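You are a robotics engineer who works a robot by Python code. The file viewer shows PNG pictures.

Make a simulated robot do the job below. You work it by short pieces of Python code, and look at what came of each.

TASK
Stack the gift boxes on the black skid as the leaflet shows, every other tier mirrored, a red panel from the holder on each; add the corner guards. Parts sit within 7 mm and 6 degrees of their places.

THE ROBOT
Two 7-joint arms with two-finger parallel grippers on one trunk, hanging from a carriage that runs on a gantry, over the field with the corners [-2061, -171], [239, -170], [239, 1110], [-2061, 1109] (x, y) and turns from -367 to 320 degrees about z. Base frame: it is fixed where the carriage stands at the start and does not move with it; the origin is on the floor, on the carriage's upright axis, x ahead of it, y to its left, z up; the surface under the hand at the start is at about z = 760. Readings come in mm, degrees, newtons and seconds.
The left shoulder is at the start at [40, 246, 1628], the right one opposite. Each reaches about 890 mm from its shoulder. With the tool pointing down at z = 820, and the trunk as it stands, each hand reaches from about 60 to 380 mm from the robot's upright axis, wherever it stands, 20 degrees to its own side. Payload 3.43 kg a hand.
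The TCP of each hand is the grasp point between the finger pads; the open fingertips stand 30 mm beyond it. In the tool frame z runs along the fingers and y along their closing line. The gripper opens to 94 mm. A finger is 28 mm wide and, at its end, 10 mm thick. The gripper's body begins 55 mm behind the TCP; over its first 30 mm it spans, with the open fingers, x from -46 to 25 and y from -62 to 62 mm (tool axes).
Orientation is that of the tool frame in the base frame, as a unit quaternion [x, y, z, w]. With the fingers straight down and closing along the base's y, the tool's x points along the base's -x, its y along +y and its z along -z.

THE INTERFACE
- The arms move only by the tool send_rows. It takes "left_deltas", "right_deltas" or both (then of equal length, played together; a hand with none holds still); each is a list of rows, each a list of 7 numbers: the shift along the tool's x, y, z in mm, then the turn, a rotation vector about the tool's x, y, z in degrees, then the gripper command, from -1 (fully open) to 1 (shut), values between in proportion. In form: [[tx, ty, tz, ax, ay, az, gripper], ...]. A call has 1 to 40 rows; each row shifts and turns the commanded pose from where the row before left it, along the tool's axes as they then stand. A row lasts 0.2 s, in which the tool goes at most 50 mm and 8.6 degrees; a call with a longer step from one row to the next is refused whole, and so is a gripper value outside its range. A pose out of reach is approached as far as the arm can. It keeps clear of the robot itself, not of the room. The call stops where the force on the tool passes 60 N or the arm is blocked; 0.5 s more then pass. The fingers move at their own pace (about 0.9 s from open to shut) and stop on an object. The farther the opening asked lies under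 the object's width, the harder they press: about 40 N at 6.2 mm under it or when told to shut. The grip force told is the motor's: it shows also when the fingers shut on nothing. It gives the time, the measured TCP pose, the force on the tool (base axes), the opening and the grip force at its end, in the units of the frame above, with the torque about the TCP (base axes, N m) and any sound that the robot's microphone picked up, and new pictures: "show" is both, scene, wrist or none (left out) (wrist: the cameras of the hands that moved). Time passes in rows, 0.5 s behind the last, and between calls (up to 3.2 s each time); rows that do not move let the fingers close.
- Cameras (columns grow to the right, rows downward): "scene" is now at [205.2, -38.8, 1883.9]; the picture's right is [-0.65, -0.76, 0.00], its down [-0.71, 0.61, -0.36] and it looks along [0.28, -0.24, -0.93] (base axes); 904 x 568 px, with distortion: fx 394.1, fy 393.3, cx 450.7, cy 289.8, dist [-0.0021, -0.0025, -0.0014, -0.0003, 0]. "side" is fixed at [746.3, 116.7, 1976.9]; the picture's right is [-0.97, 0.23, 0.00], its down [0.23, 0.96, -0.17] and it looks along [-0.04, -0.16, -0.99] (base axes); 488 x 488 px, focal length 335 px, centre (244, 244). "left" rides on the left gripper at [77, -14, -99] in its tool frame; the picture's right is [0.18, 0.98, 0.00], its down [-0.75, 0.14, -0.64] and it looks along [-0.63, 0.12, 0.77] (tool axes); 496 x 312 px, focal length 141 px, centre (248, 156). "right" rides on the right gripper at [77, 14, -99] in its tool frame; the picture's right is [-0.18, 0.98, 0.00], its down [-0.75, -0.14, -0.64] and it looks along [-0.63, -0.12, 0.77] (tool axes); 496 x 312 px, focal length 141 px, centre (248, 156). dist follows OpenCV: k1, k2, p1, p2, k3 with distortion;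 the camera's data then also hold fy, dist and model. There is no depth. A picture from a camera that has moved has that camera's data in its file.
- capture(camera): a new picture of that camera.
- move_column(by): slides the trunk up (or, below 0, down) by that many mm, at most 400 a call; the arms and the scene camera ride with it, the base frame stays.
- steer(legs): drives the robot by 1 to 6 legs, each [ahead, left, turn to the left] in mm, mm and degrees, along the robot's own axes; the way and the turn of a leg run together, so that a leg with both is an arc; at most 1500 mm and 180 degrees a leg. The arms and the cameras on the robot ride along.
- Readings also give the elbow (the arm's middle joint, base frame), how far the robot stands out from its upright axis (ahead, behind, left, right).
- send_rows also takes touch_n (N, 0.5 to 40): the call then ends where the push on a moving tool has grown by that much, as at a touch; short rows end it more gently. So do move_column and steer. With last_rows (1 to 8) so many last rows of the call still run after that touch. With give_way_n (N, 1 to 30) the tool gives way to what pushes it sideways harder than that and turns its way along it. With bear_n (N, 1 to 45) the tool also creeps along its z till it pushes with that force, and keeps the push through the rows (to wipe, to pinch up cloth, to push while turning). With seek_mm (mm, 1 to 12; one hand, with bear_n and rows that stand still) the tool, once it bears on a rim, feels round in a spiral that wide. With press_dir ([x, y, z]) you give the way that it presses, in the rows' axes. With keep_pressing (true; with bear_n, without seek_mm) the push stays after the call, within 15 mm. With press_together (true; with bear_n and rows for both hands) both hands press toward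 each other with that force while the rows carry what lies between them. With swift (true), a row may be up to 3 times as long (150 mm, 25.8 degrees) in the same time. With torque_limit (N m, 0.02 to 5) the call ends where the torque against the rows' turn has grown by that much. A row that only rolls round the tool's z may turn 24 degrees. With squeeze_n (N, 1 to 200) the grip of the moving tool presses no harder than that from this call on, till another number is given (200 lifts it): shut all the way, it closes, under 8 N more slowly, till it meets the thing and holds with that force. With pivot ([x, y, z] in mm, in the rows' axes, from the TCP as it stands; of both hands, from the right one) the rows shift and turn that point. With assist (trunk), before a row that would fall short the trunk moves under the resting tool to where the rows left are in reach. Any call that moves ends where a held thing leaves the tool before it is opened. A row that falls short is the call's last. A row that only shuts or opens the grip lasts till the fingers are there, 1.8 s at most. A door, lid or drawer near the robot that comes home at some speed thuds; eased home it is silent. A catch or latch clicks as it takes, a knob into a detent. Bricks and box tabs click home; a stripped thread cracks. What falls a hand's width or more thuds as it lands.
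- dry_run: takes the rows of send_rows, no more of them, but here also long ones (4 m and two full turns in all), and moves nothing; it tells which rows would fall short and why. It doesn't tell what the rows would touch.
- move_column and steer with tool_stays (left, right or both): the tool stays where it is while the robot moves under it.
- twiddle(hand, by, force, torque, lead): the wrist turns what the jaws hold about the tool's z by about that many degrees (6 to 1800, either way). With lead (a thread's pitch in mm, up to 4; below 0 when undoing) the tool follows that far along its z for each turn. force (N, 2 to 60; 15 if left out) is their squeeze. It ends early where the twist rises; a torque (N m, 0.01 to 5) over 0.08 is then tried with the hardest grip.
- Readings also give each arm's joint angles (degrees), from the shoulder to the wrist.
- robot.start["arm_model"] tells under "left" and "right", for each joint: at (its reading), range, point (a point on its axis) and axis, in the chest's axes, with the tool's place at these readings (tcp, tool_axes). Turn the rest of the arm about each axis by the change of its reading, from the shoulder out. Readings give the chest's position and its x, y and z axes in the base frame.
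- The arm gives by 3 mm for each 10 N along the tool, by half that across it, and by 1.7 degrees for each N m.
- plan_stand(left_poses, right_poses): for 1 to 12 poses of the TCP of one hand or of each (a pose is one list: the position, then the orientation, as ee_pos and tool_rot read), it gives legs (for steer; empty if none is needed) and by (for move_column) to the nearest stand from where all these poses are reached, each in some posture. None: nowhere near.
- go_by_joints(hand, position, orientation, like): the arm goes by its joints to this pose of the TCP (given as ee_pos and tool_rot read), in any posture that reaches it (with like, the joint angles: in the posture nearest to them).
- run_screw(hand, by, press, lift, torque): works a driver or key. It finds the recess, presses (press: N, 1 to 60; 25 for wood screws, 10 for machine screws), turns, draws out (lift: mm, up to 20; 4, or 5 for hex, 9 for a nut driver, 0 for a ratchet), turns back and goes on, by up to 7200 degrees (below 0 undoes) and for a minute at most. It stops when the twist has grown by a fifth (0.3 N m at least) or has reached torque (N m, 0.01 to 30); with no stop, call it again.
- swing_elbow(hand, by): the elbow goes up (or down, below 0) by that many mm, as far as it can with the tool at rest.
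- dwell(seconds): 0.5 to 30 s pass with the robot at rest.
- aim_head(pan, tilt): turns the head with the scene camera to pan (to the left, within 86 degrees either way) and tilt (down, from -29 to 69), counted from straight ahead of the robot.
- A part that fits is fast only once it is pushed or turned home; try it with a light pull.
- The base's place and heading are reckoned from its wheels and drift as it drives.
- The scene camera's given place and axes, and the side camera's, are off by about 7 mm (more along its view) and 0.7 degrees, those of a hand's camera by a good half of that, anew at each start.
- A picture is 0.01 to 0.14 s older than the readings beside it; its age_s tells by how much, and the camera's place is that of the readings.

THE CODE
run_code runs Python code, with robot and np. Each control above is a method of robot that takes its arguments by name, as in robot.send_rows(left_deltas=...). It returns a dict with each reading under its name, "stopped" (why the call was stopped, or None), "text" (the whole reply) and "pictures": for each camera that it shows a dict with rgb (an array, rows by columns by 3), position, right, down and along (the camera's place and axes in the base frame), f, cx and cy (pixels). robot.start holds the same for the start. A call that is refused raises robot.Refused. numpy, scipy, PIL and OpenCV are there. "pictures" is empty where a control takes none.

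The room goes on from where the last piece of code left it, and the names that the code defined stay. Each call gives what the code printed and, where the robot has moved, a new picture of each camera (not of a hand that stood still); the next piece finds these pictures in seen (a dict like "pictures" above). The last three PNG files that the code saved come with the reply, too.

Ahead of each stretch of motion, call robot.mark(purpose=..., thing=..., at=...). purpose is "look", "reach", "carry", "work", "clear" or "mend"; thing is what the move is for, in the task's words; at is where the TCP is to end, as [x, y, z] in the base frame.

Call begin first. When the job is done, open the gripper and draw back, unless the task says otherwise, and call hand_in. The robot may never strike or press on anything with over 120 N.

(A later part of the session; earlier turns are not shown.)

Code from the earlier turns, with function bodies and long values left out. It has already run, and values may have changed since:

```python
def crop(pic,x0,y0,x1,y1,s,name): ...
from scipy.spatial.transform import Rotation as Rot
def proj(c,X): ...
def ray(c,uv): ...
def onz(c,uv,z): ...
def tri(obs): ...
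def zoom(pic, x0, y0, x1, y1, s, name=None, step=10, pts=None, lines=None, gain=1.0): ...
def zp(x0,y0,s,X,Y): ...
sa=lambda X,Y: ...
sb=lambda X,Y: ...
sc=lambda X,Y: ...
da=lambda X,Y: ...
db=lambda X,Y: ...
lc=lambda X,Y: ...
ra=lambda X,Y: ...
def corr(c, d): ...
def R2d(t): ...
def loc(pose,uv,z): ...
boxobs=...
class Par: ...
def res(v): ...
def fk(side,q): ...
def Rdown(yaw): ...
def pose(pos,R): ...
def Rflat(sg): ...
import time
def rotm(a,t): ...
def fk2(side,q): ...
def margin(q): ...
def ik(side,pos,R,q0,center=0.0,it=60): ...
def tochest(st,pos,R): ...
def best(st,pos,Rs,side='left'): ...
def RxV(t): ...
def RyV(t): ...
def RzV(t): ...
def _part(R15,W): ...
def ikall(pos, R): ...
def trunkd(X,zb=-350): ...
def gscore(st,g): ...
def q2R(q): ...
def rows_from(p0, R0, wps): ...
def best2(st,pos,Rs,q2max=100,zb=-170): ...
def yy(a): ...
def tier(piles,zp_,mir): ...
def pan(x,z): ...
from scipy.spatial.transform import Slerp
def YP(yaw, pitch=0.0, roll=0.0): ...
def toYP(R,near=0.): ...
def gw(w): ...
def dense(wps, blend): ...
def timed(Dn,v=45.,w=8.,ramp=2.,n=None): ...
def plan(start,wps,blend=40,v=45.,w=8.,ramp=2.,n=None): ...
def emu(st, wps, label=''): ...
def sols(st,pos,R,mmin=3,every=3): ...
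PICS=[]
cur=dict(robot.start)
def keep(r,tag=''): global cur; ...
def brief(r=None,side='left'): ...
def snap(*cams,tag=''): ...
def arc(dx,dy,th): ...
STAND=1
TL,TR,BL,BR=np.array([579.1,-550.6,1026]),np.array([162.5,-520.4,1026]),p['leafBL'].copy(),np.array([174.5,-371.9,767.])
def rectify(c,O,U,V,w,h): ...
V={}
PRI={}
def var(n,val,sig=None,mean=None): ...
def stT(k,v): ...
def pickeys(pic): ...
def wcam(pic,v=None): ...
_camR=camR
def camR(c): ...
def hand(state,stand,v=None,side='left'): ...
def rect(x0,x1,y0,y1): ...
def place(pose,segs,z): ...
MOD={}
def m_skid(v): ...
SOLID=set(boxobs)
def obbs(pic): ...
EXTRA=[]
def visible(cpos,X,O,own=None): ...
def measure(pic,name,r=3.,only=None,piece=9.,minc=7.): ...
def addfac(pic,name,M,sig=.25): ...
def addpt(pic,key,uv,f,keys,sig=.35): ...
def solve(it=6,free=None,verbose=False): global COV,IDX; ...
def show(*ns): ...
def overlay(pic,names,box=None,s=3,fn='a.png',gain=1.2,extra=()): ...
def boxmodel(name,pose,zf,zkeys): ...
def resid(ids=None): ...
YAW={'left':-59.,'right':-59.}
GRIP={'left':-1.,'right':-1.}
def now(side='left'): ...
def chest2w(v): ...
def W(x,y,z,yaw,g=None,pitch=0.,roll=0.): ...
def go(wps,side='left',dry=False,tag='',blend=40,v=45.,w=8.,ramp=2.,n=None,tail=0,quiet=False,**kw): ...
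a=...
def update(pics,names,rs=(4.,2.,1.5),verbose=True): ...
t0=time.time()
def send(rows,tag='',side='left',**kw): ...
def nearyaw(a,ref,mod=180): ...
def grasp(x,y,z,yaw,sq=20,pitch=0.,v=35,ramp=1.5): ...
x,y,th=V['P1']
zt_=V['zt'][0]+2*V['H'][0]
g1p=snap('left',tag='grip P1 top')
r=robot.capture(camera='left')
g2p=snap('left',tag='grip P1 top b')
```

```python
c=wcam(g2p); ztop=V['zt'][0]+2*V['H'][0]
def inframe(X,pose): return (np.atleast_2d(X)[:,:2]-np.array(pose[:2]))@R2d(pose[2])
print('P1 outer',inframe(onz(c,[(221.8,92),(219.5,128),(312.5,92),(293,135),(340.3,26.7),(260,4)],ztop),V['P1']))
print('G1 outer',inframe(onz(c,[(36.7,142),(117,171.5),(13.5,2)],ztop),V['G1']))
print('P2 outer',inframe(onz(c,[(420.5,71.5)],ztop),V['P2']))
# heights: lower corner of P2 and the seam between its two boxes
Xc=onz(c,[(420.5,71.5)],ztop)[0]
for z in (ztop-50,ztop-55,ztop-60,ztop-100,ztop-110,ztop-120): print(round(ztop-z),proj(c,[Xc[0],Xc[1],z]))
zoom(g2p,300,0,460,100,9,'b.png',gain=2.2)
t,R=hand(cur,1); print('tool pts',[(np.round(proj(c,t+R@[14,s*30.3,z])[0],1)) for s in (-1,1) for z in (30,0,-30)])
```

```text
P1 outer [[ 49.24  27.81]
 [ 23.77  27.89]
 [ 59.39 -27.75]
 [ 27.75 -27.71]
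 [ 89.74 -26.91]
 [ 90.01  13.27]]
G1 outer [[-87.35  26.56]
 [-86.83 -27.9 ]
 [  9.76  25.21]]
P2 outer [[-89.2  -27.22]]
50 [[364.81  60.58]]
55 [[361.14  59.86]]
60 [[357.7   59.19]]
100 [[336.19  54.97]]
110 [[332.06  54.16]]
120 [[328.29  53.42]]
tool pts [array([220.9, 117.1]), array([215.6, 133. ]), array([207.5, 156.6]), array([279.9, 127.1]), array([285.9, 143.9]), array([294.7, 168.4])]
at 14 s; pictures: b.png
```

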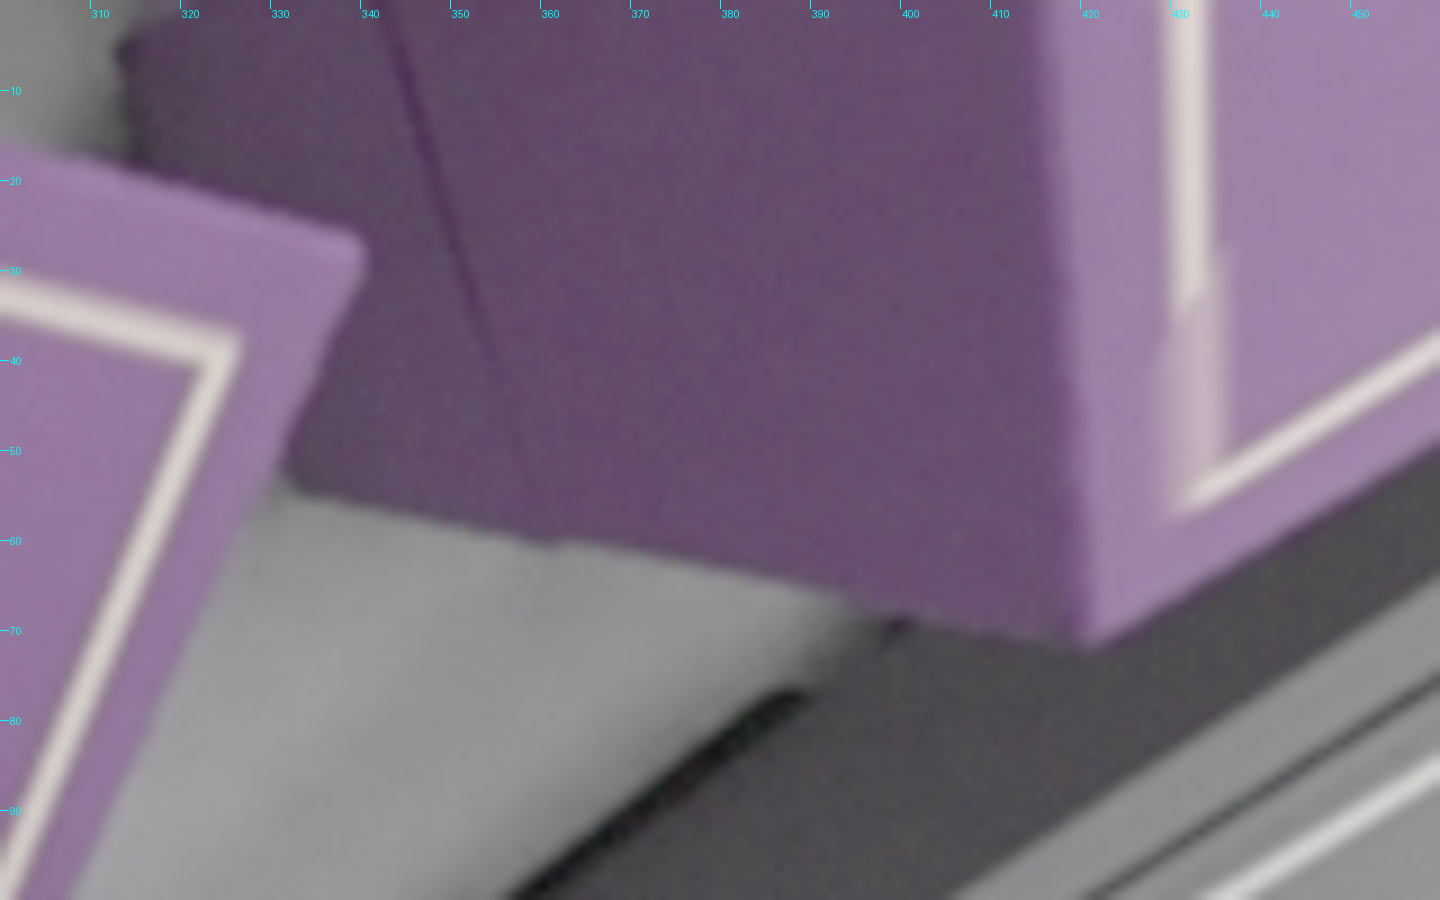

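```python
var('LW',[89.5,27.5],.01); PRI['H']=(np.array([55.]),np.array([.7]))
for k in V:
    if k[0]=='n' and k[1:].isdigit(): PRI[k]=(np.zeros(6),np.array([.6,.6,.6,.09,.09,.09]))
def snap(*cams,tag=''):
    out=[]
    for c in cams:
        r=robot.capture(camera=c); pic=dict(r['pictures'][c]); pic.update(cam=c,stand=STAND,tag=tag,id=len(PICS),state={k:v for k,v in cur.items() if k!='pictures'})
        if c!='side': var('n%d'%pic['id'],[0]*6,[.6,.6,.6,.09,.09,.09])
        PICS.append(pic); out.append(pic)
    return out if len(out)>1 else out[0]
solve(); show('zt','H','zd','sk','skd')
def slot(k,mir=False):
    # k: 0 far(+x) 1 left(+y) 2 near(-x) 3 right(-y); returns x,y,angle of the long axis
    A,Lr,Wr=V['skd']; u=np.array([A-Wr/2,(-A+Lr/2)*(-1 if mir else 1)])@R2d(90*k).T
    return np.r_[loc(V['sk'],u,0)[0,:2],V['sk'][2]+90*k+90]
print([slot(k) for k in range(4)])
s=slot(0); zd=V['zd'][0]; p0=now()
robot.mark(purpose='carry',thing='purple gift box',at=[float(s[0]),float(s[1]),float(zd+48)])
wps=[W(p0[0],p0[1],945,p0[3]),W(s[0],s[1],945,-90),W(s[0],s[1],zd+48+22,-90)]
if go(wps,dry=True,blend=45): 
    go(wps,blend=45,tag='carry b1'); SOLID.discard('P1')
    h=snap('left','scene','side',tag='hover b1'); overlay(h[0],['skid'],None,3,'a.png')
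```

```text
zt [759.69] +- [2.5]
H [55.51] +- [0.64]
zd [816.82] +- [2.24]
sk [ 689.85 -121.5    -0.03] +- [1.49 1.47 0.14]
skd [116.7  174.34  50.52] +- [0.24 0.39 0.12]
[array([ 781.27, -151.07,   89.97]), array([719.41, -30.08, 179.97]), array([598.43, -91.94, 269.97]), array([ 660.28, -212.92,  359.97])]
dry 13 rows: every row is in reach
t 16.8 stop: None | pos [ 781.8 -149.7  885.7] ypr [-90.     0.24  -0.08] w 60.6 gf 17.2 F [-0.3, 0.3, -4.0] T [0.04, -0.01, 0.01] 
   q [-4.8, -1.6, 35.9, 90.9, -23.1, -85.9, -43.9] chest [232.6, -85.8, 1472.6]
   >> ["left joints allow a turn about the tool's z of: [230.0, -270.0]"]
at 17 s; pictures: scene, left, side, a.png
```

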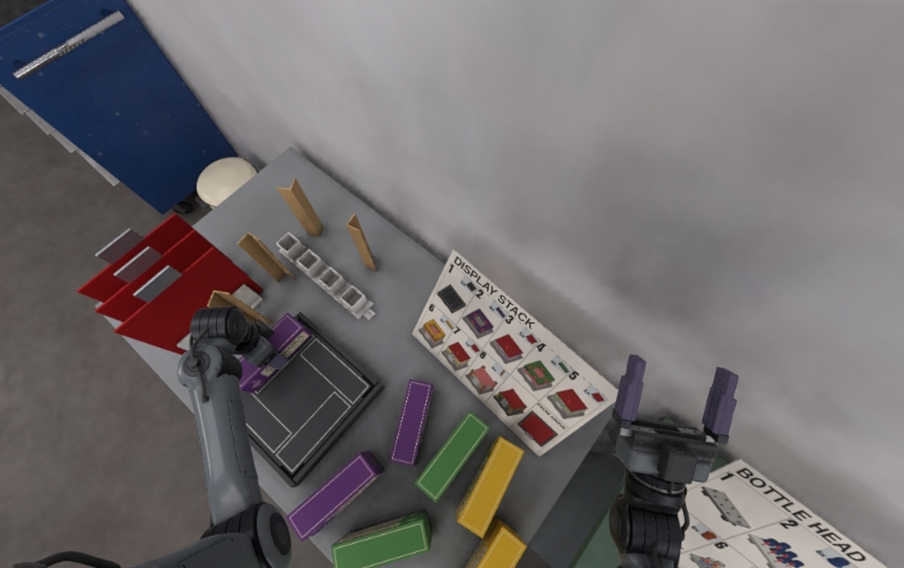

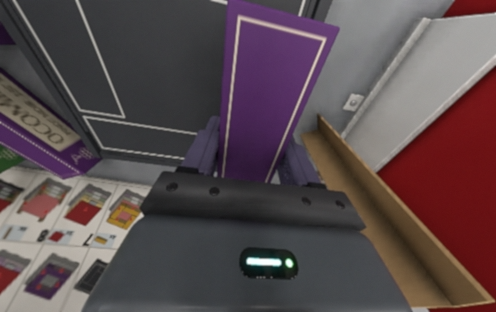

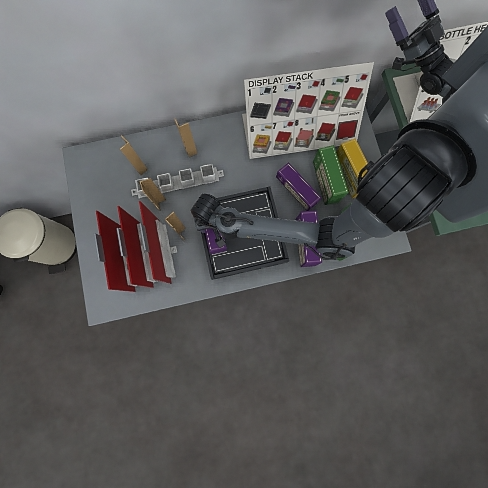

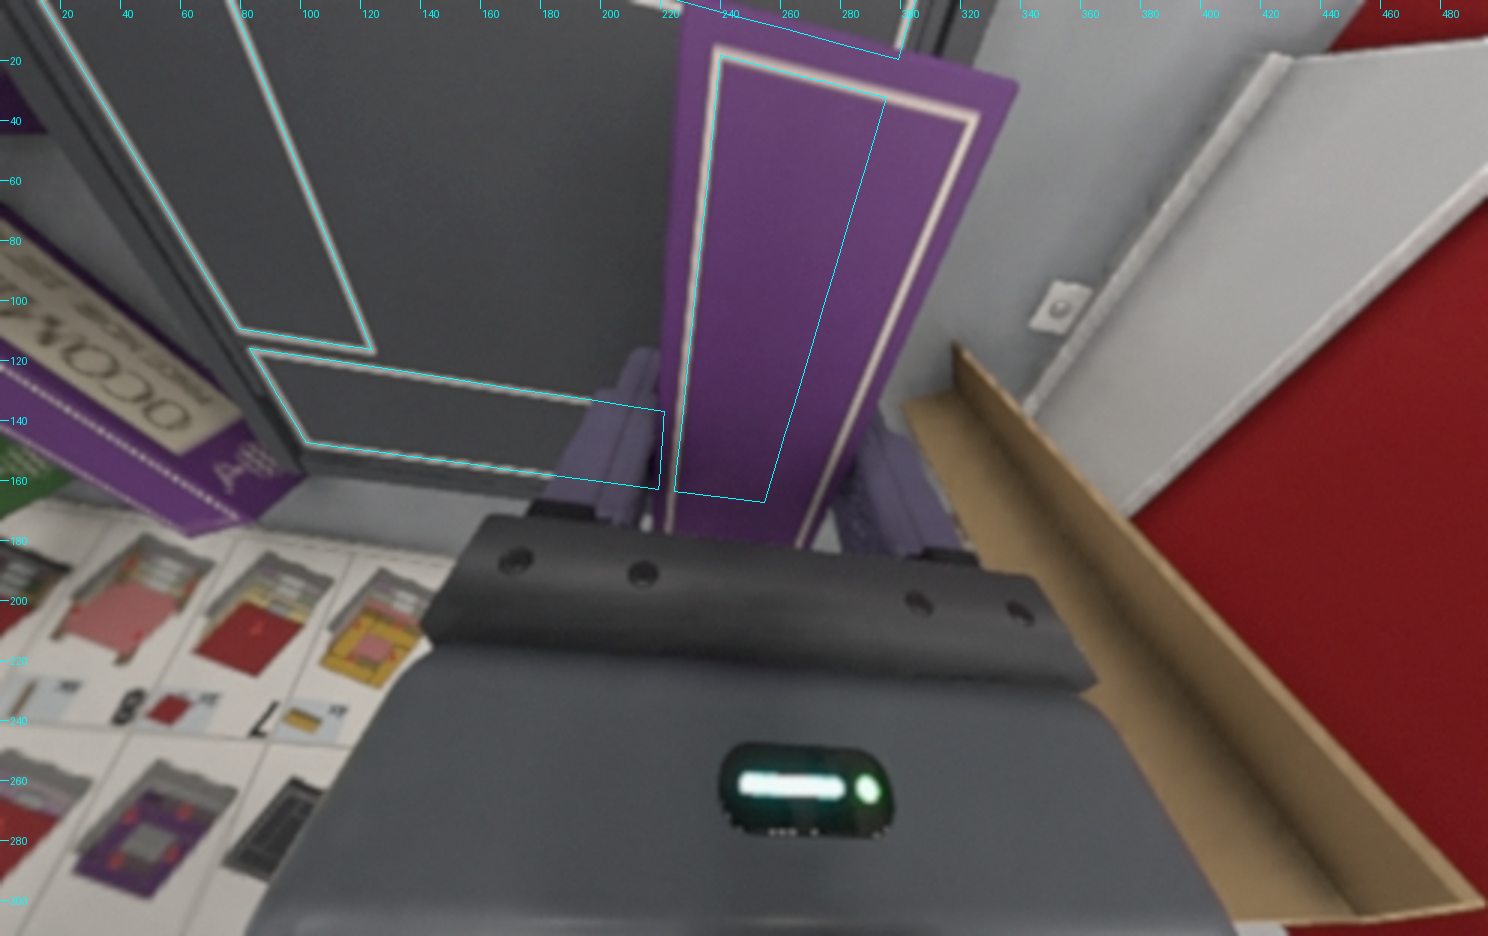

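```python
def truehand(pic,v=None):
    v=v or V; c1=wcam(pic,v); v0=dict(v); v0['n%d'%pic['id']]=np.zeros(6); c0=wcam(pic,v0)
    Dr=c1['_W'].T@c0['_W']; t,R=hand(pic['state'],pic['stand'],v)
    return Dr@(t-c0['position'])+c1['position'],Dr@R
def heldbox(pic,name,depth=7.):
    var(name,[0,0,-depth,0,0,0],[8,.4,3,.4,1.,.35])
    def f(v):
        t,R=truehand(pic,v); h=v[name]; a,b=v['ab']; s=np.array(rect(-a,a,-b,b),float).reshape(-1,2)
        return ((np.c_[s,np.zeros(8)]@Rot.from_rotvec(np.radians(h[3:])).as_matrix().T+h[:3])@R.T+t).reshape(4,2,3)
    MOD[name]=([name,'ab'],f,['ridge']*4)
    t,R=truehand(pic); EXTRA[:]=[(name,t+R@[0,0,27-depth],R,np.array([93,30,29]))]
def update(pics,names,rs=(4.,2.,1.5),verbose=True,local=None):
    for r_ in rs:
        for pic in pics:
            for n in names: addfac(pic,n,measure(pic,n,r=r_ if pic['cam'] in('left','right') else min(r_,2)))
        last=r_==rs[-1]
        if last and local!='only': solve(it=3,verbose=verbose)
        else: solve(it=4,free=set(['n%d'%q['id'] for q in pics]+[n for n in names if n in V]))
def boxinworld(pic,name):
    t,R=truehand(pic); h=V[name]; Rb=R@Rot.from_rotvec(np.radians(h[3:])).as_matrix()
    return t+R@h[:3],Rb   # centre of the top face, axes like the tool's
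def delta_for(pic,name,target,yawref,ztop):
    # pose of the true hand that puts the held box level at target
    t,R=truehand(pic); h=V[name]; Rh=Rot.from_rotvec(np.radians(h[3:])).as_matrix()
    Rt=YP(nearyaw(target[2],yawref))@Rh.T; tt=np.array([target[0],target[1],ztop])-Rt@h[:3]
    return t,R,tt,Rt
heldbox(h[0],'hb1'); update([h[0]],['skid','hb1'],rs=(6,3,2)); show('hb1','cam_left','sk','zd','n%d'%h[0]['id'])
b,Rb=boxinworld(h[0],'hb1'); print(b,toYP(Rb),slot(0))
t,R,tt,Rt=delta_for(h[0],'hb1',slot(0),-90,V['zd'][0]+V['H'][0]); print(tt-t,toYP(R),toYP(Rt))
overlay(h[0],['skid','hb1'],(0,0,360,200),4,'a.png')
```

```text
n 1395 med|r| 0.14 frac>3 0.006
hb1 [ 0.14 -0.15 -7.76  0.    0.23  0.15] +- [8.   0.37 1.7  0.4  0.37 0.14]
cam_left [-0.86  1.57 -0.6  -0.12 -0.16  0.4 ] +- [0.46 1.29 1.57 0.05 0.07 0.08]
sk [ 689.86 -121.5    -0.11] +- [0.68 1.14 0.1 ]
zd [816.98] +- [1.73]
n16 [ 0.18 -0.18 -0.46 -0.02 -0.05  0.  ] +- [0.54 0.48 0.5  0.07 0.07 0.07]
[ 781.68 -149.16  893.73] [-90.19   0.28   0.12] [ 781.17 -151.17   89.89]
[ -0.47  -2.03 -21.23] [-90.04   0.28  -0.11] [-89.96  -0.    -0.23]
at 17 s; pictures: a.png
```

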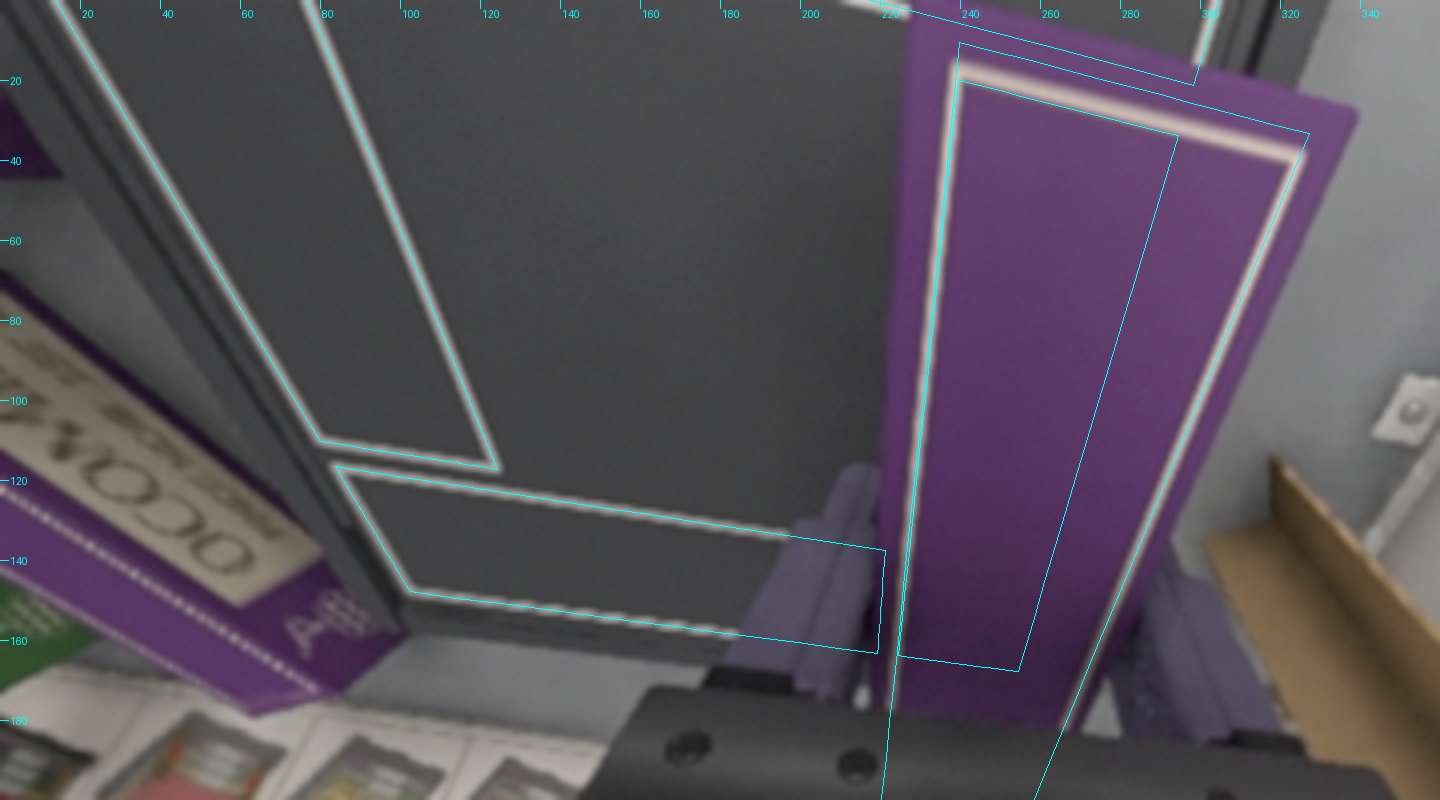

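```python
def fithover(pic,name,others,depth=7.):
    heldbox(pic,name,depth)
    for r_ in (12,4):
        addfac(pic,name,measure(pic,name,r=r_)); solve(it=4,free={name})
    update([pic],list(others)+[name],rs=(4,2.5)); show(name,'n%d'%pic['id']); resid([pic['id']])
fithover(h[0],'hb1',['skid']); show('cam_left','sk','zd')
b,Rb=boxinworld(h[0],'hb1'); print(b,toYP(Rb),slot(0))
t,R,tt,Rt=delta_for(h[0],'hb1',slot(0),-90,V['zd'][0]+V['H'][0]); print(tt-t,toYP(R),toYP(Rt))
overlay(h[0],['skid','hb1'],(0,0,360,200),4,'a.png')
```

```text
n 1403 med|r| 0.14 frac>3 0.006
hb1 [-2.13 -0.15 -7.77  0.01  0.22  0.16] +- [1.11 0.37 1.7  0.4  0.37 0.13]
n16 [ 0.17 -0.18 -0.46 -0.02 -0.05  0.  ] +- [0.54 0.48 0.5  0.07 0.07 0.07]
(16, 'skid') 38 0.20; (16, 'hb1') 24 0.04; 
cam_left [-0.84  1.54 -0.64 -0.12 -0.16  0.39] +- [0.46 1.29 1.57 0.05 0.07 0.08]
sk [ 689.85 -121.46   -0.11] +- [0.68 1.13 0.1 ]
zd [816.98] +- [1.73]
[ 781.67 -151.42  893.74] [-90.19   0.28   0.11] [ 781.16 -151.13   89.89]
[ -0.47   0.28 -21.25] [-90.04   0.28  -0.11] [-89.96  -0.01  -0.22]
at 17 s; pictures: a.png
```

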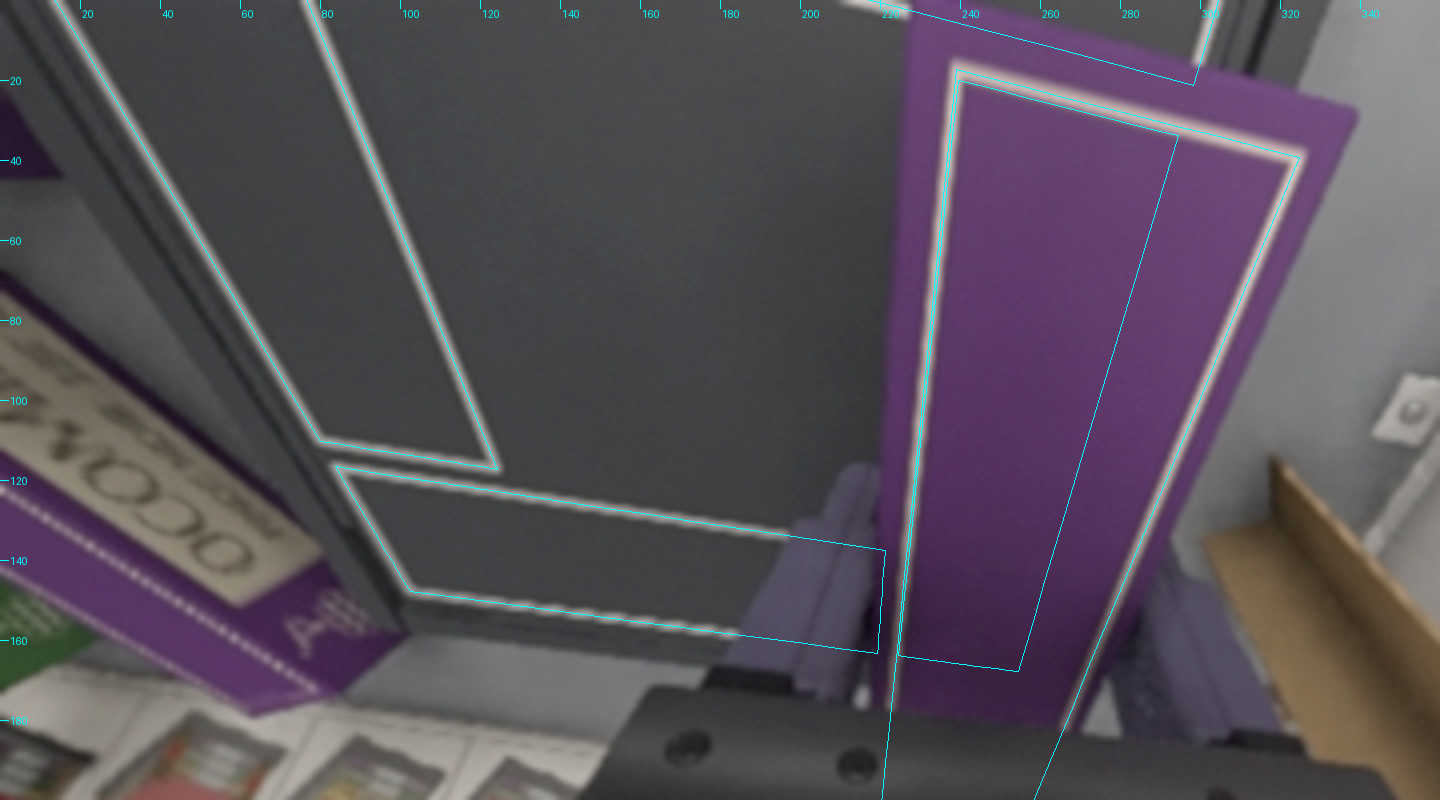

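```python
def lower(t,R,tt,Rt,touch=4.,slow=3.,over=4.,step=1.25,tag='lower',first=None):
    # from the true pose (t,R) to (tt,Rt); the sideways correction comes first, the last mm slowly
    Hh=t[2]-tt[2]; g=GRIP['left']; wps=[]; d=0; first=first or min(8,max(Hh-slow,1))
    sl=Slerp([0,1],Rot.from_matrix([R,Rt])); n=max(2,int(np.ceil((Hh-slow)/5)))
    ds=list(np.linspace(0,Hh-slow,n+1)[1:])+list(np.arange(Hh-slow+step,Hh+over+1e-6,step))
    for d in ds:
        u=min(1,d/first); wps.append((np.r_[t[:2]+(tt-t)[:2]*u,t[2]-d],sl([u]).as_matrix()[0],g))
    r=send(rows_from(t,R,wps),tag,touch_n=touch); print('   expected contact z',round(tt[2],1),'now',r['left_ee_pos'][2]); return r
lower(t,R,tt,Rt)
h2=snap('left',tag='set b1'); fithover(h2,'hb1b',['skid']); b,Rb=boxinworld(h2,'hb1b'); print(b,toYP(Rb),slot(0))
```

```text
t 19.2 stop: stopped in row 9 (left hand): the force on the tool changed by as much as was asked; the commanded pose now lies on the row's line, as far along as the tool got | pos [ 780.2 -149.5  864.7] ypr [-89.84   0.08  -0.08] w 60.6 gf 17.7 F [0.0, -1.0, -2.9] T [-0.07, -0.02, 0.01] 
   q [-5.2, 0.1, 34.2, 86.9, -22.1, -82.1, -43.1] chest [232.7, -85.8, 1472.5]
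   >> ["left joints allow a turn about the tool's z of: [230.0, -200.0]", "stopped in row 9 (left hand): the force on the tool changed by as much as was asked; the commanded pose now lies on the row's line, as far along as the tool got"]
   expected contact z 864.7 now 864.7
n 1461 med|r| 0.15 frac>3 0.006
hb1b [ 0.02  1.59 -7.07 -0.07 -0.01  0.32] +- [1.05 0.28 1.49 0.4  0.37 0.12]
n19 [-0.63  0.64 -0.02 -0.05  0.01 -0.05] +- [0.46 0.43 0.48 0.07 0.07 0.07]
(19, 'hb1b') 24 0.16; (19, 'skid') 34 0.17; 
[ 781.3  -150.13  872.25] [-90.11   0.02  -0.14] [ 780.38 -151.32   89.99]
at 19 s; pictures: scene, left, side
```

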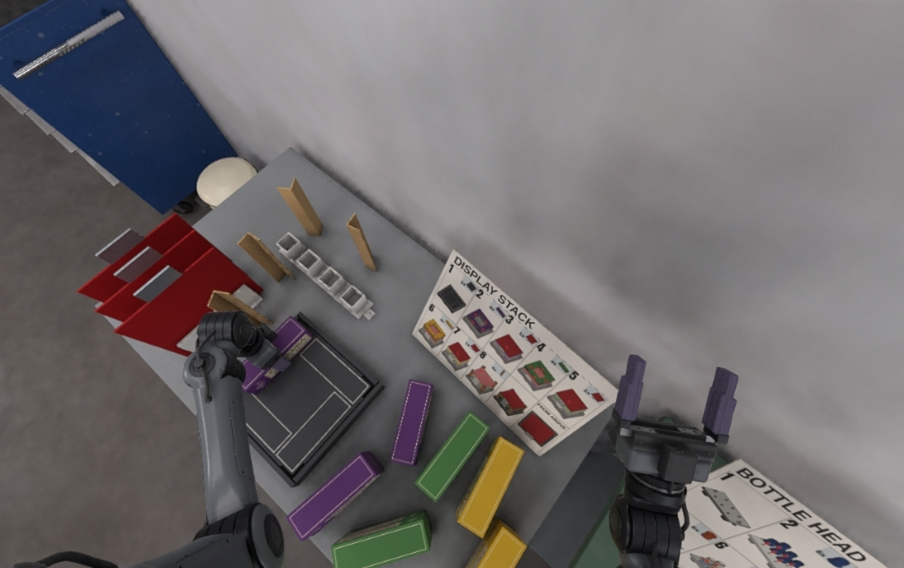

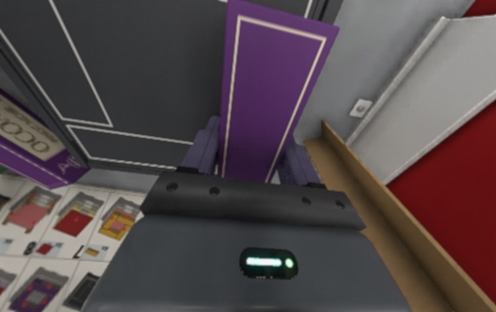

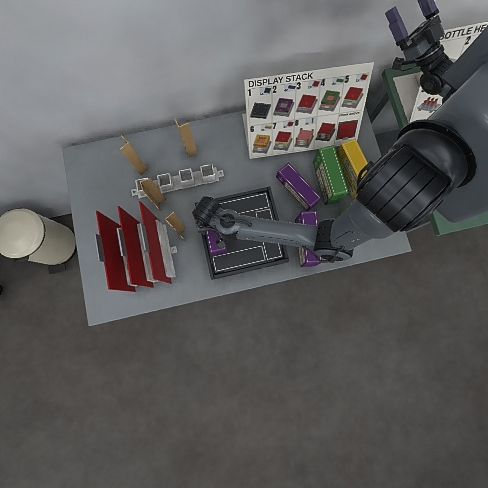

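```python
for pic in PICS:
    if pic['cam']=='left':
        t,R=np.array(pic['state']['left_ee_pos']),q2R(pic['state']['left_tool_rot'])
        print(pic['id'],(R.T@(pic['position']-t)).round(2),np.degrees(Rot.from_matrix(R.T@_camR(pic).T).as_rotvec()).round(2),V['n%d'%pic['id']].round(2))
print(np.abs(h2['rgb'][20:170,230:320].astype(float)-h[0]['rgb'][20:170,230:320]).mean())
```

```text
2 [ 78.22 -13.14 -98.34] [-33.31 -27.79  75.94] [-0.21 -0.68 -0.1   0.04 -0.01  0.05]
6 [ 77.73 -14.92 -99.05] [-33.2  -27.75  75.88] [ 0.18  0.06 -0.13  0.05  0.06 -0.03]
8 [ 79.33 -14.33 -97.77] [-33.31 -27.48  75.92] [-0.1   0.83 -0.12 -0.02 -0.11 -0.03]
11 [ 77.3  -15.22 -98.56] [-33.12 -27.59  75.92] [ 0.27  0.07 -0.41 -0.01  0.05  0.07]
14 [ 79.22 -13.91 -99.64] [-33.15 -27.68  75.85] [0. 0. 0. 0. 0. 0.]
15 [ 79.22 -13.91 -99.64] [-33.15 -27.68  75.85] [-0.09 -0.4   1.16 -0.    0.02  0.03]
16 [ 75.76 -16.22 -99.24] [-33.26 -27.37  75.92] [ 0.68 -0.39 -0.37 -0.02 -0.04  0.02]
19 [ 78.4  -12.62 -98.69] [-33.19 -27.49  76.09] [-0.63  0.64 -0.02 -0.05  0.01 -0.05]
10.061407407407408
at 19 s; pictures: none, as the robot has not moved
```

```python
MP=np.array([77.3,-14.2,-98.9]); MR=Rot.from_rotvec(np.radians([-33.21,-27.59,75.92])).as_matrix()
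def fuse(pic):
    if pic['cam']!='left' or pic.get('fused'): return
    s=pic['state']=dict(pic['state']); t,R=np.array(s['left_ee_pos']),q2R(s['left_tool_rot'])
    R2=_camR(pic).T@MR.T; Rm=Rot.from_matrix([R,R2]).mean().as_matrix(); tm=(t+(np.asarray(pic['position'])-Rm@MP))/2
    s['left_ee_pos']=tm; s['left_tool_rot']=Rot.from_matrix(Rm).as_quat()
    pic['position']=tm+Rm@MP; pic['right'],pic['down'],pic['along']=(Rm@MR).T; pic.pop('_R',None); pic['fused']=True
    var('n%d'%pic['id'],[0]*6,[.5,.5,.5,.07,.07,.07])
_snap=snap
def snap(*cams,tag=''):
    o=_snap(*cams,tag=tag)
    for q in (o if isinstance(o,list) else [o]): fuse(q)
    return o
for q in PICS: fuse(q)
solve(verbose=True); show('hb1','hb1b','cam_left','sk','zd','H','zt')
b,Rb=boxinworld(h2,'hb1b'); print(b,toYP(Rb),slot(0))
# the set box as a thing of its own, and the lower box of pile P1
boxmodel('B1_0',[b[0],b[1],slot(0)[2]],lambda v:v['zd'][0]+v['H'][0],['zd','H']); EXTRA[:]=[]
boxmodel('P1l',V['P1'].copy(),lambda v:v['zt'][0]+v['H'][0],['zt','H'])
SOLID|={'B1_0','P1l'}
update([h[1],h[2]],['P1l'],rs=(2,1.5),local='only'); print(V['P1l'],V['P1'])
def release_and(wps,wopen=74,**kw):
    g=gw(wopen); GRIP['left']=g; wps=[list(w_[:6])+[w_[6] if w_[6]<.99 else g] for w_ in wps]
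    rows,T=plan(now(),wps,kw.pop('blend',40),kw.pop('v',45.),8.,kw.pop('ramp',2.)); rows=[[0]*6+[g]]+rows
    d=robot.dry_run(left_deltas=rows)['text']
    if 'every row' not in d: GRIP['left']=1.; print('NOT RUN',d); return None
    YAW['left']=T[-1][3]; return send(rows,'release',**kw)
x,y,th=V['P1l']; p0=now()
robot.mark(purpose='reach',thing='purple gift box',at=[float(x),float(y),810.])
release_and([W(p0[0],p0[1],935,p0[3]),W(x,y,935,th-180),W(x,y,885,th-180)])
h=snap('left','scene','side',tag='over P1l')
update(h,['skid','B1_0','P1l','G1','P2']); show('B1_0','P1l','sk','zd','H','zt','cam_left'); print(slot(0)); resid([q['id'] for q in h])
overlay(h[0],['skid','B1_0','P1l','G1','P2'],None,3,'a.png')
```

```text
n 1461 med|r| 0.14 frac>3 0.006
hb1 [-1.08  0.08 -7.13  0.    0.07  0.11] +- [1.   0.28 1.49 0.4  0.37 0.12]
hb1b [-1.07  0.08 -7.14  0.    0.01  0.1 ] +- [1.   0.28 1.49 0.4  0.37 0.11]
cam_left [-2.5   1.28 -0.42 -0.13 -0.07  0.28] +- [0.36 1.16 1.37 0.04 0.05 0.06]
sk [ 688.98 -121.79    0.03] +- [0.49 1.   0.08]
zd [816.47] +- [1.49]
H [55.5] +- [0.64]
zt [759.41] +- [1.92]
[ 781.16 -150.22  871.82] [-89.99   0.03  -0.05] [ 780.45 -151.28   90.03]
[ 444.84 -244.41  117.69] [ 444.62 -244.84  119.2 ]
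t 22.7 stop: None | pos [ 446.2 -247.1  883. ] ypr [-62.1   -0.37  -0.18] w 74.2 gf 0.0 F [0.9, -0.2, -0.5] T [-0.01, -0.03, -0.01] 
   q [-18.4, 13.3, -34.0, 105.5, 1.5, -83.0, 31.6] chest [232.8, -85.9, 1472.6]
   >> ["left joints allow a turn about the tool's z of: [350.0, -170.0]"]
n 1710 med|r| 0.14 frac>3 0.006
B1_0 [ 781.19 -151.16   90.04] +- [0.53 1.   0.19]
P1l [ 444.58 -244.84  117.71] +- [0.56 0.9  0.11]
sk [ 688.98 -121.87    0.04] +- [0.48 0.96 0.07]
zd [816.5] +- [1.48]
H [55.63] +- [0.17]
zt [759.14] +- [1.52]
cam_left [-2.53  1.23 -0.44 -0.14 -0.05  0.28] +- [0.36 1.14 1.35 0.04 0.05 0.06]
[ 780.45 -151.33   90.04]
(20, 'skid') 31 0.12; (20, 'B1_0') 12 1.63; (20, 'P1l') 22 0.24; (20, 'G1') 21 0.14; (20, 'P2') 9 0.12; (21, 'skid') 32 0.17; (21, 'B1_0') 20 0.39; (21, 'G1') 20 0.17; (22, 'skid') 27 0.10; (22, 'B1_0') 12 0.19; (22, 'P1l') 2 0.48; (22, 'G1') 3 0.16; (22, 'P2') 6 0.11;
at 23 s; pictures: scene, left, side, a.png
```

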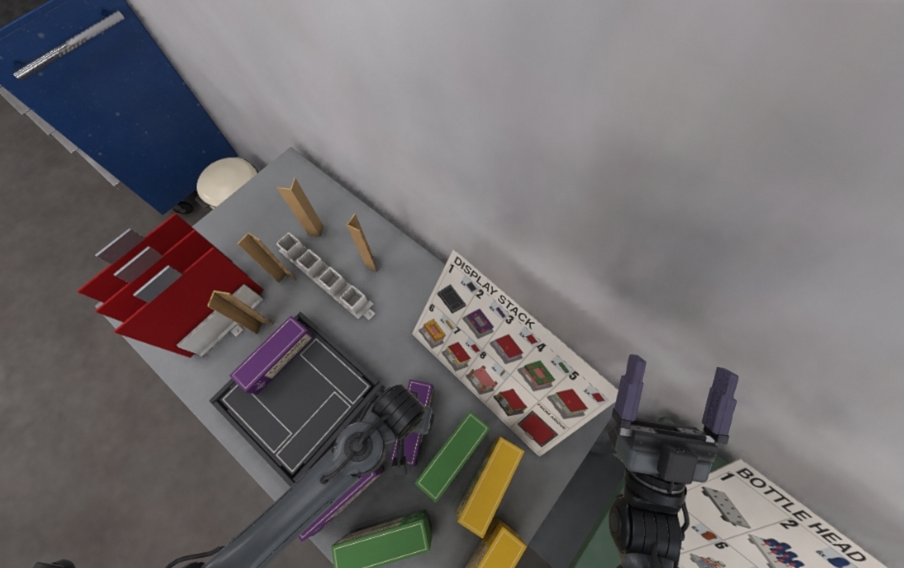

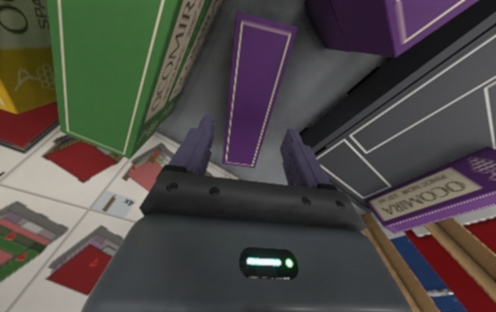

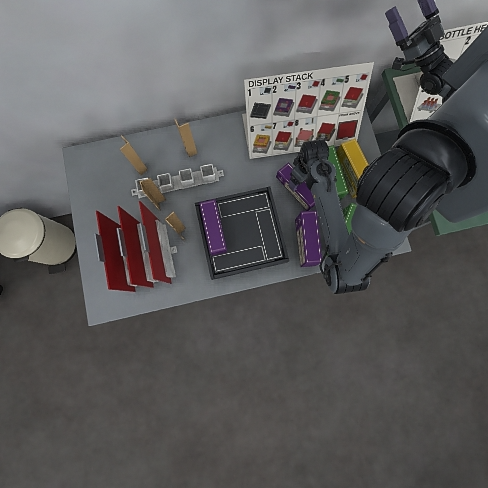

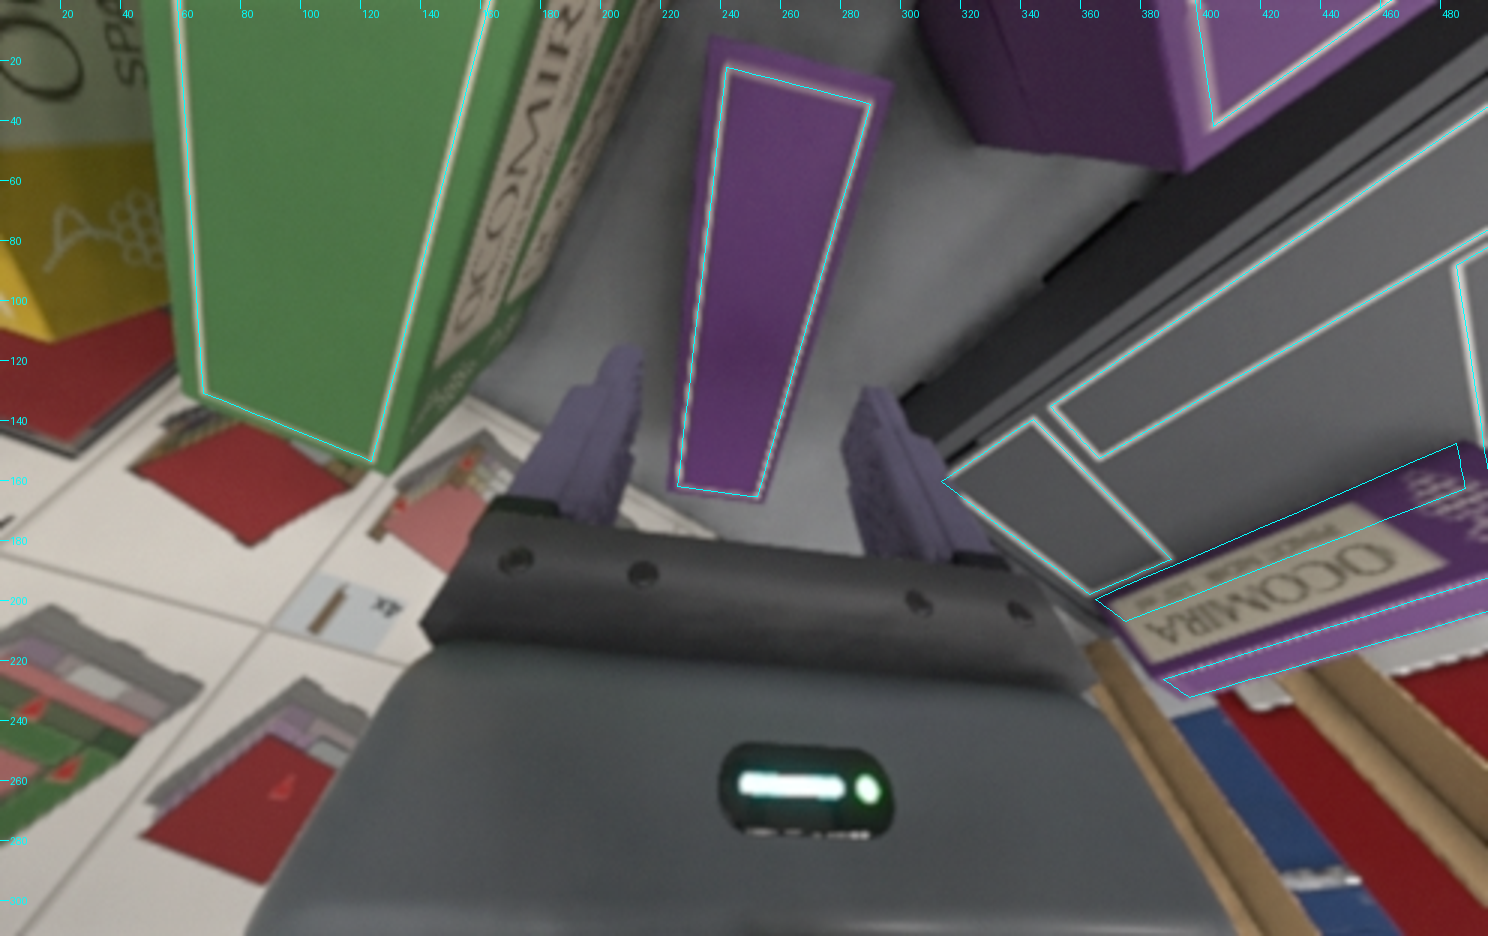

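```python
def boxpts(c,h,step=12.):
    ax=[np.linspace(-a,a,max(2,int(2*a/step)+2)) for a in h]; G=np.stack(np.meshgrid(*ax,indexing='ij'),-1).reshape(-1,3)
    return G[(np.abs(np.abs(G)-h)<1e-6).any(1)]+c
def handpts(w):
    P_=[boxpts(np.array([0,s*(w/2+4),15.]),np.array([14,7,15.]),8) for s in (1,-1)]+[boxpts(np.array([0,s*(w/2+8),-27.]),np.array([14,11,28.]),8) for s in (1,-1)]
    P_+=[boxpts(np.array([-10.5,0,-95.]),np.array([36,62,40.])),boxpts(np.array([0,0,-185.]),np.array([48,55,55.]),20),boxpts(np.array([80,-14,-110.]),np.array([24,22,24.])),boxpts(np.array([45,-10,-130.]),np.array([25,12,15.]))]
    return np.vstack(P_)
STATIC={}
def obstacles(skip=()):
    O=[]
    for b in SOLID:
        if b in skip: continue
        z=MOD[b][1](V)[0,0,2]; O.append((b,np.r_[V[b][:2],z-27.7],rotm((0,0,1),np.radians(V[b][2])),np.array([89.5,27.5,27.7])))
        if b in boxobs: O.append((b+'_',np.r_[V[b][:2],z-83],rotm((0,0,1),np.radians(V[b][2])),np.array([90.5,29,27.7])))
    return O+[(k,)+v for k,v in STATIC.items() if k not in skip]
def sdist(X,c,R,h):
    q=np.abs((X-c)@R)-h; return np.linalg.norm(np.maximum(q,0),axis=1)+np.minimum(q.max(1),0)
def clear(T,held=None,skip=(),w=None,lim=25,p0=None):
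    T=np.vstack([now() if p0 is None else p0,T]); T=np.vstack([T[i]+(T[i+1]-T[i])*u for i in range(len(T)-1) for u in (.25,.5,.75,1)]); O=obstacles(skip); res={}
    for t in T:
        R=YP(*t[3:6]); parts={'hand':handpts(w or max(47*(1-t[6]),8))}
        if held is not None: parts['held']=held
        for pn,X in parts.items():
            X=X@R.T+t[:3]
            for n,c,Ro,hh in O:
                if np.linalg.norm(c-t[:3])>np.linalg.norm(hh)+400: continue
                d=sdist(X,c,Ro,hh).min()
                if d<res.get((pn,n),(lim,))[0]: res[(pn,n)]=(round(float(d),1),tuple(int(a) for a in t[:3]))
    print('   clearance:',sorted([(v[0],k[0],k[1],v[1]) for k,v in res.items()])); return res
I3=np.eye(3)
STATIC['skid']=(np.r_[V['sk'][:2],788],I3,np.array([139,139,29.]))
STATIC['table']=(np.array([690,-267,700.]),I3,np.array([600,343,59.]))
for g in ('g1','g2','g3','g4'): STATIC[g]=(np.r_[V[g][:2],870],I3,np.array([34,34,111.]))
for i in (1,2,3):
    x=(V['pan%dR'%i][0]+V['pan%dL'%i][0])/2; STATIC['panel%d'%i]=(np.array([x,-122,885.]),I3,np.array([4,120,122.])); STATIC['tab%d'%i]=(np.array([x,-122,1027.]),I3,np.array([4,41,21.]))
u_=(TR-TL)/np.linalg.norm(TR-TL); v_=BL-TL; v_=v_-u_*(v_@u_); STATIC['leaflet']=(TL+(TR-TL)/2+v_/2,np.c_[u_,v_/np.linalg.norm(v_),np.cross(u_,v_/np.linalg.norm(v_))],np.array([212,np.linalg.norm(v_)/2+5,4]))
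HB=boxpts(np.array([0,0,27.8-7]),np.array([89.5,27.5,27.8]))
print({k:V[k].round(1) for k in ('g1','g2','g3','g4','pan1R','pan1L','pan3L','tab1L','tab1R')})
def ztier(i): return V['zd'][0]+i*V['H'][0]+(i-1)*V['tp'][0]
def carry(k,tier,yaw,zc=None,mid=None,gap=9,run=True):
    s=slot(k,tier==2); p0=now(); zh=ztier(tier)+48.5+gap; zc=max(zc or 0,zh+12,945); yaw=nearyaw(s[2],yaw)
    wps=[W(p0[0],p0[1],zc if mid is None else mid,p0[3])]+([] if mid is None else [W(*(p0[:2]*.45+s[:2]*.55-np.array([60,0])),zc,(p0[3]+yaw)/2)])+[W(s[0],s[1],zc,yaw),W(s[0],s[1],zh,yaw)]
    bl=[45]*(len(wps)-2)+[12]
    rows,T=plan(p0,wps,bl); res=clear(T[2:],HB,w=58,p0=T[1])
    ok=go(wps,dry=True,blend=bl) and min([v[0] for v in res.values()]+[99])>2
    if ok and run: go(wps,blend=bl,tag='carry')
    return ok
x,y,th=V['P1l']; grasp(x,y,V['zt'][0]+V['H'][0]-7,th-180); SOLID.discard('P1l')
s=slot(3); robot.mark(purpose='carry',thing='purple gift box',at=[float(s[0]),float(s[1]),865.])
if carry(3,1,0):
    h=snap('left','scene','side',tag='hover b2'); fithover(h[0],'hb2',['skid','B1_0']); overlay(h[0],['skid','hb2','B1_0'],None,3,'a.png')
    t,R,tt,Rt=delta_for(h[0],'hb2',slot(3),0,ztier(1)); print(tt-t,toYP(R),toYP(Rt))
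```

```text
{'g1': array([ 980.7, -448.1,  980.2]), 'g2': array([ 814.1, -466.1,  980.3]), 'g3': array([ 967. , -311.7,  980.3]), 'g4': array([ 913.5, -177.1,  980.2]), 'pan1R': array([ 974.1, -240.9, 1007.4]), 'pan1L': array([ 974.9,   -4.1, 1007.5]), 'pan3L': array([1104.3,   -2.2, 1007.5]), 'tab1L': array([ 971.6,  -80.5, 1048.2]), 'tab1R': array([ 972.6, -161.6, 1048.2])}
t 25.1 stop: None | pos [ 443.5 -243.2  807.4] ypr [-62.67   0.28   0.23] w 60.2 gf 19.1 F [-0.8, -0.5, 0.6] T [-0.05, -0.08, 0.04] 
   q [-16.3, 10.4, -33.2, 90.8, 0.6, -71.7, 30.3] chest [232.8, -85.8, 1472.5]
   >> ["left joints allow a turn about the tool's z of: [340.0, -90.0]"]
   clearance: [(10.1, 'held', 'B1_0', (659, -213, 929)), (20.5, 'held', 'G1_', (443, -243, 861)), (22.0, 'held', 'G1', (443, -243, 861)), (24.4, 'held', 'P2_', (443, -243, 861)), (24.7, 'held', 'P2', (448, -242, 913))]
dry 13 rows: every row is in reach
t 28.2 stop: None | pos [ 660.8 -214.   930.9] ypr [ 0.11 -0.11 -0.11] w 60.2 gf 19.8 F [-0.4, 0.3, -3.3] T [-0.03, 0.01, -0.01] 
   q [-16.1, -0.2, 4.4, 108.1, 19.3, -92.2, 35.4] chest [232.8, -85.8, 1472.5]
   >> ["left joints allow a turn about the tool's z of: [280.0, -180.0]"]
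n 1770 med|r| 0.13 frac>3 0.006
hb2 [-0.59  0.16 -6.   -0.01 -0.25 -0.27] +- [0.55 0.22 1.34 0.4  0.37 0.11]
n23 [ 0.16 -0.55 -0.23  0.05  0.01  0.  ] +- [0.42 0.41 0.39 0.06 0.06 0.06]
(23, 'hb2') 23 0.07; (23, 'skid') 37 0.20; 
[ -0.96   1.68 -64.13] [ 0.05 -0.19 -0.16] [-0.26  0.01  0.25]
at 28 s; pictures: scene, left, side, a.png
```

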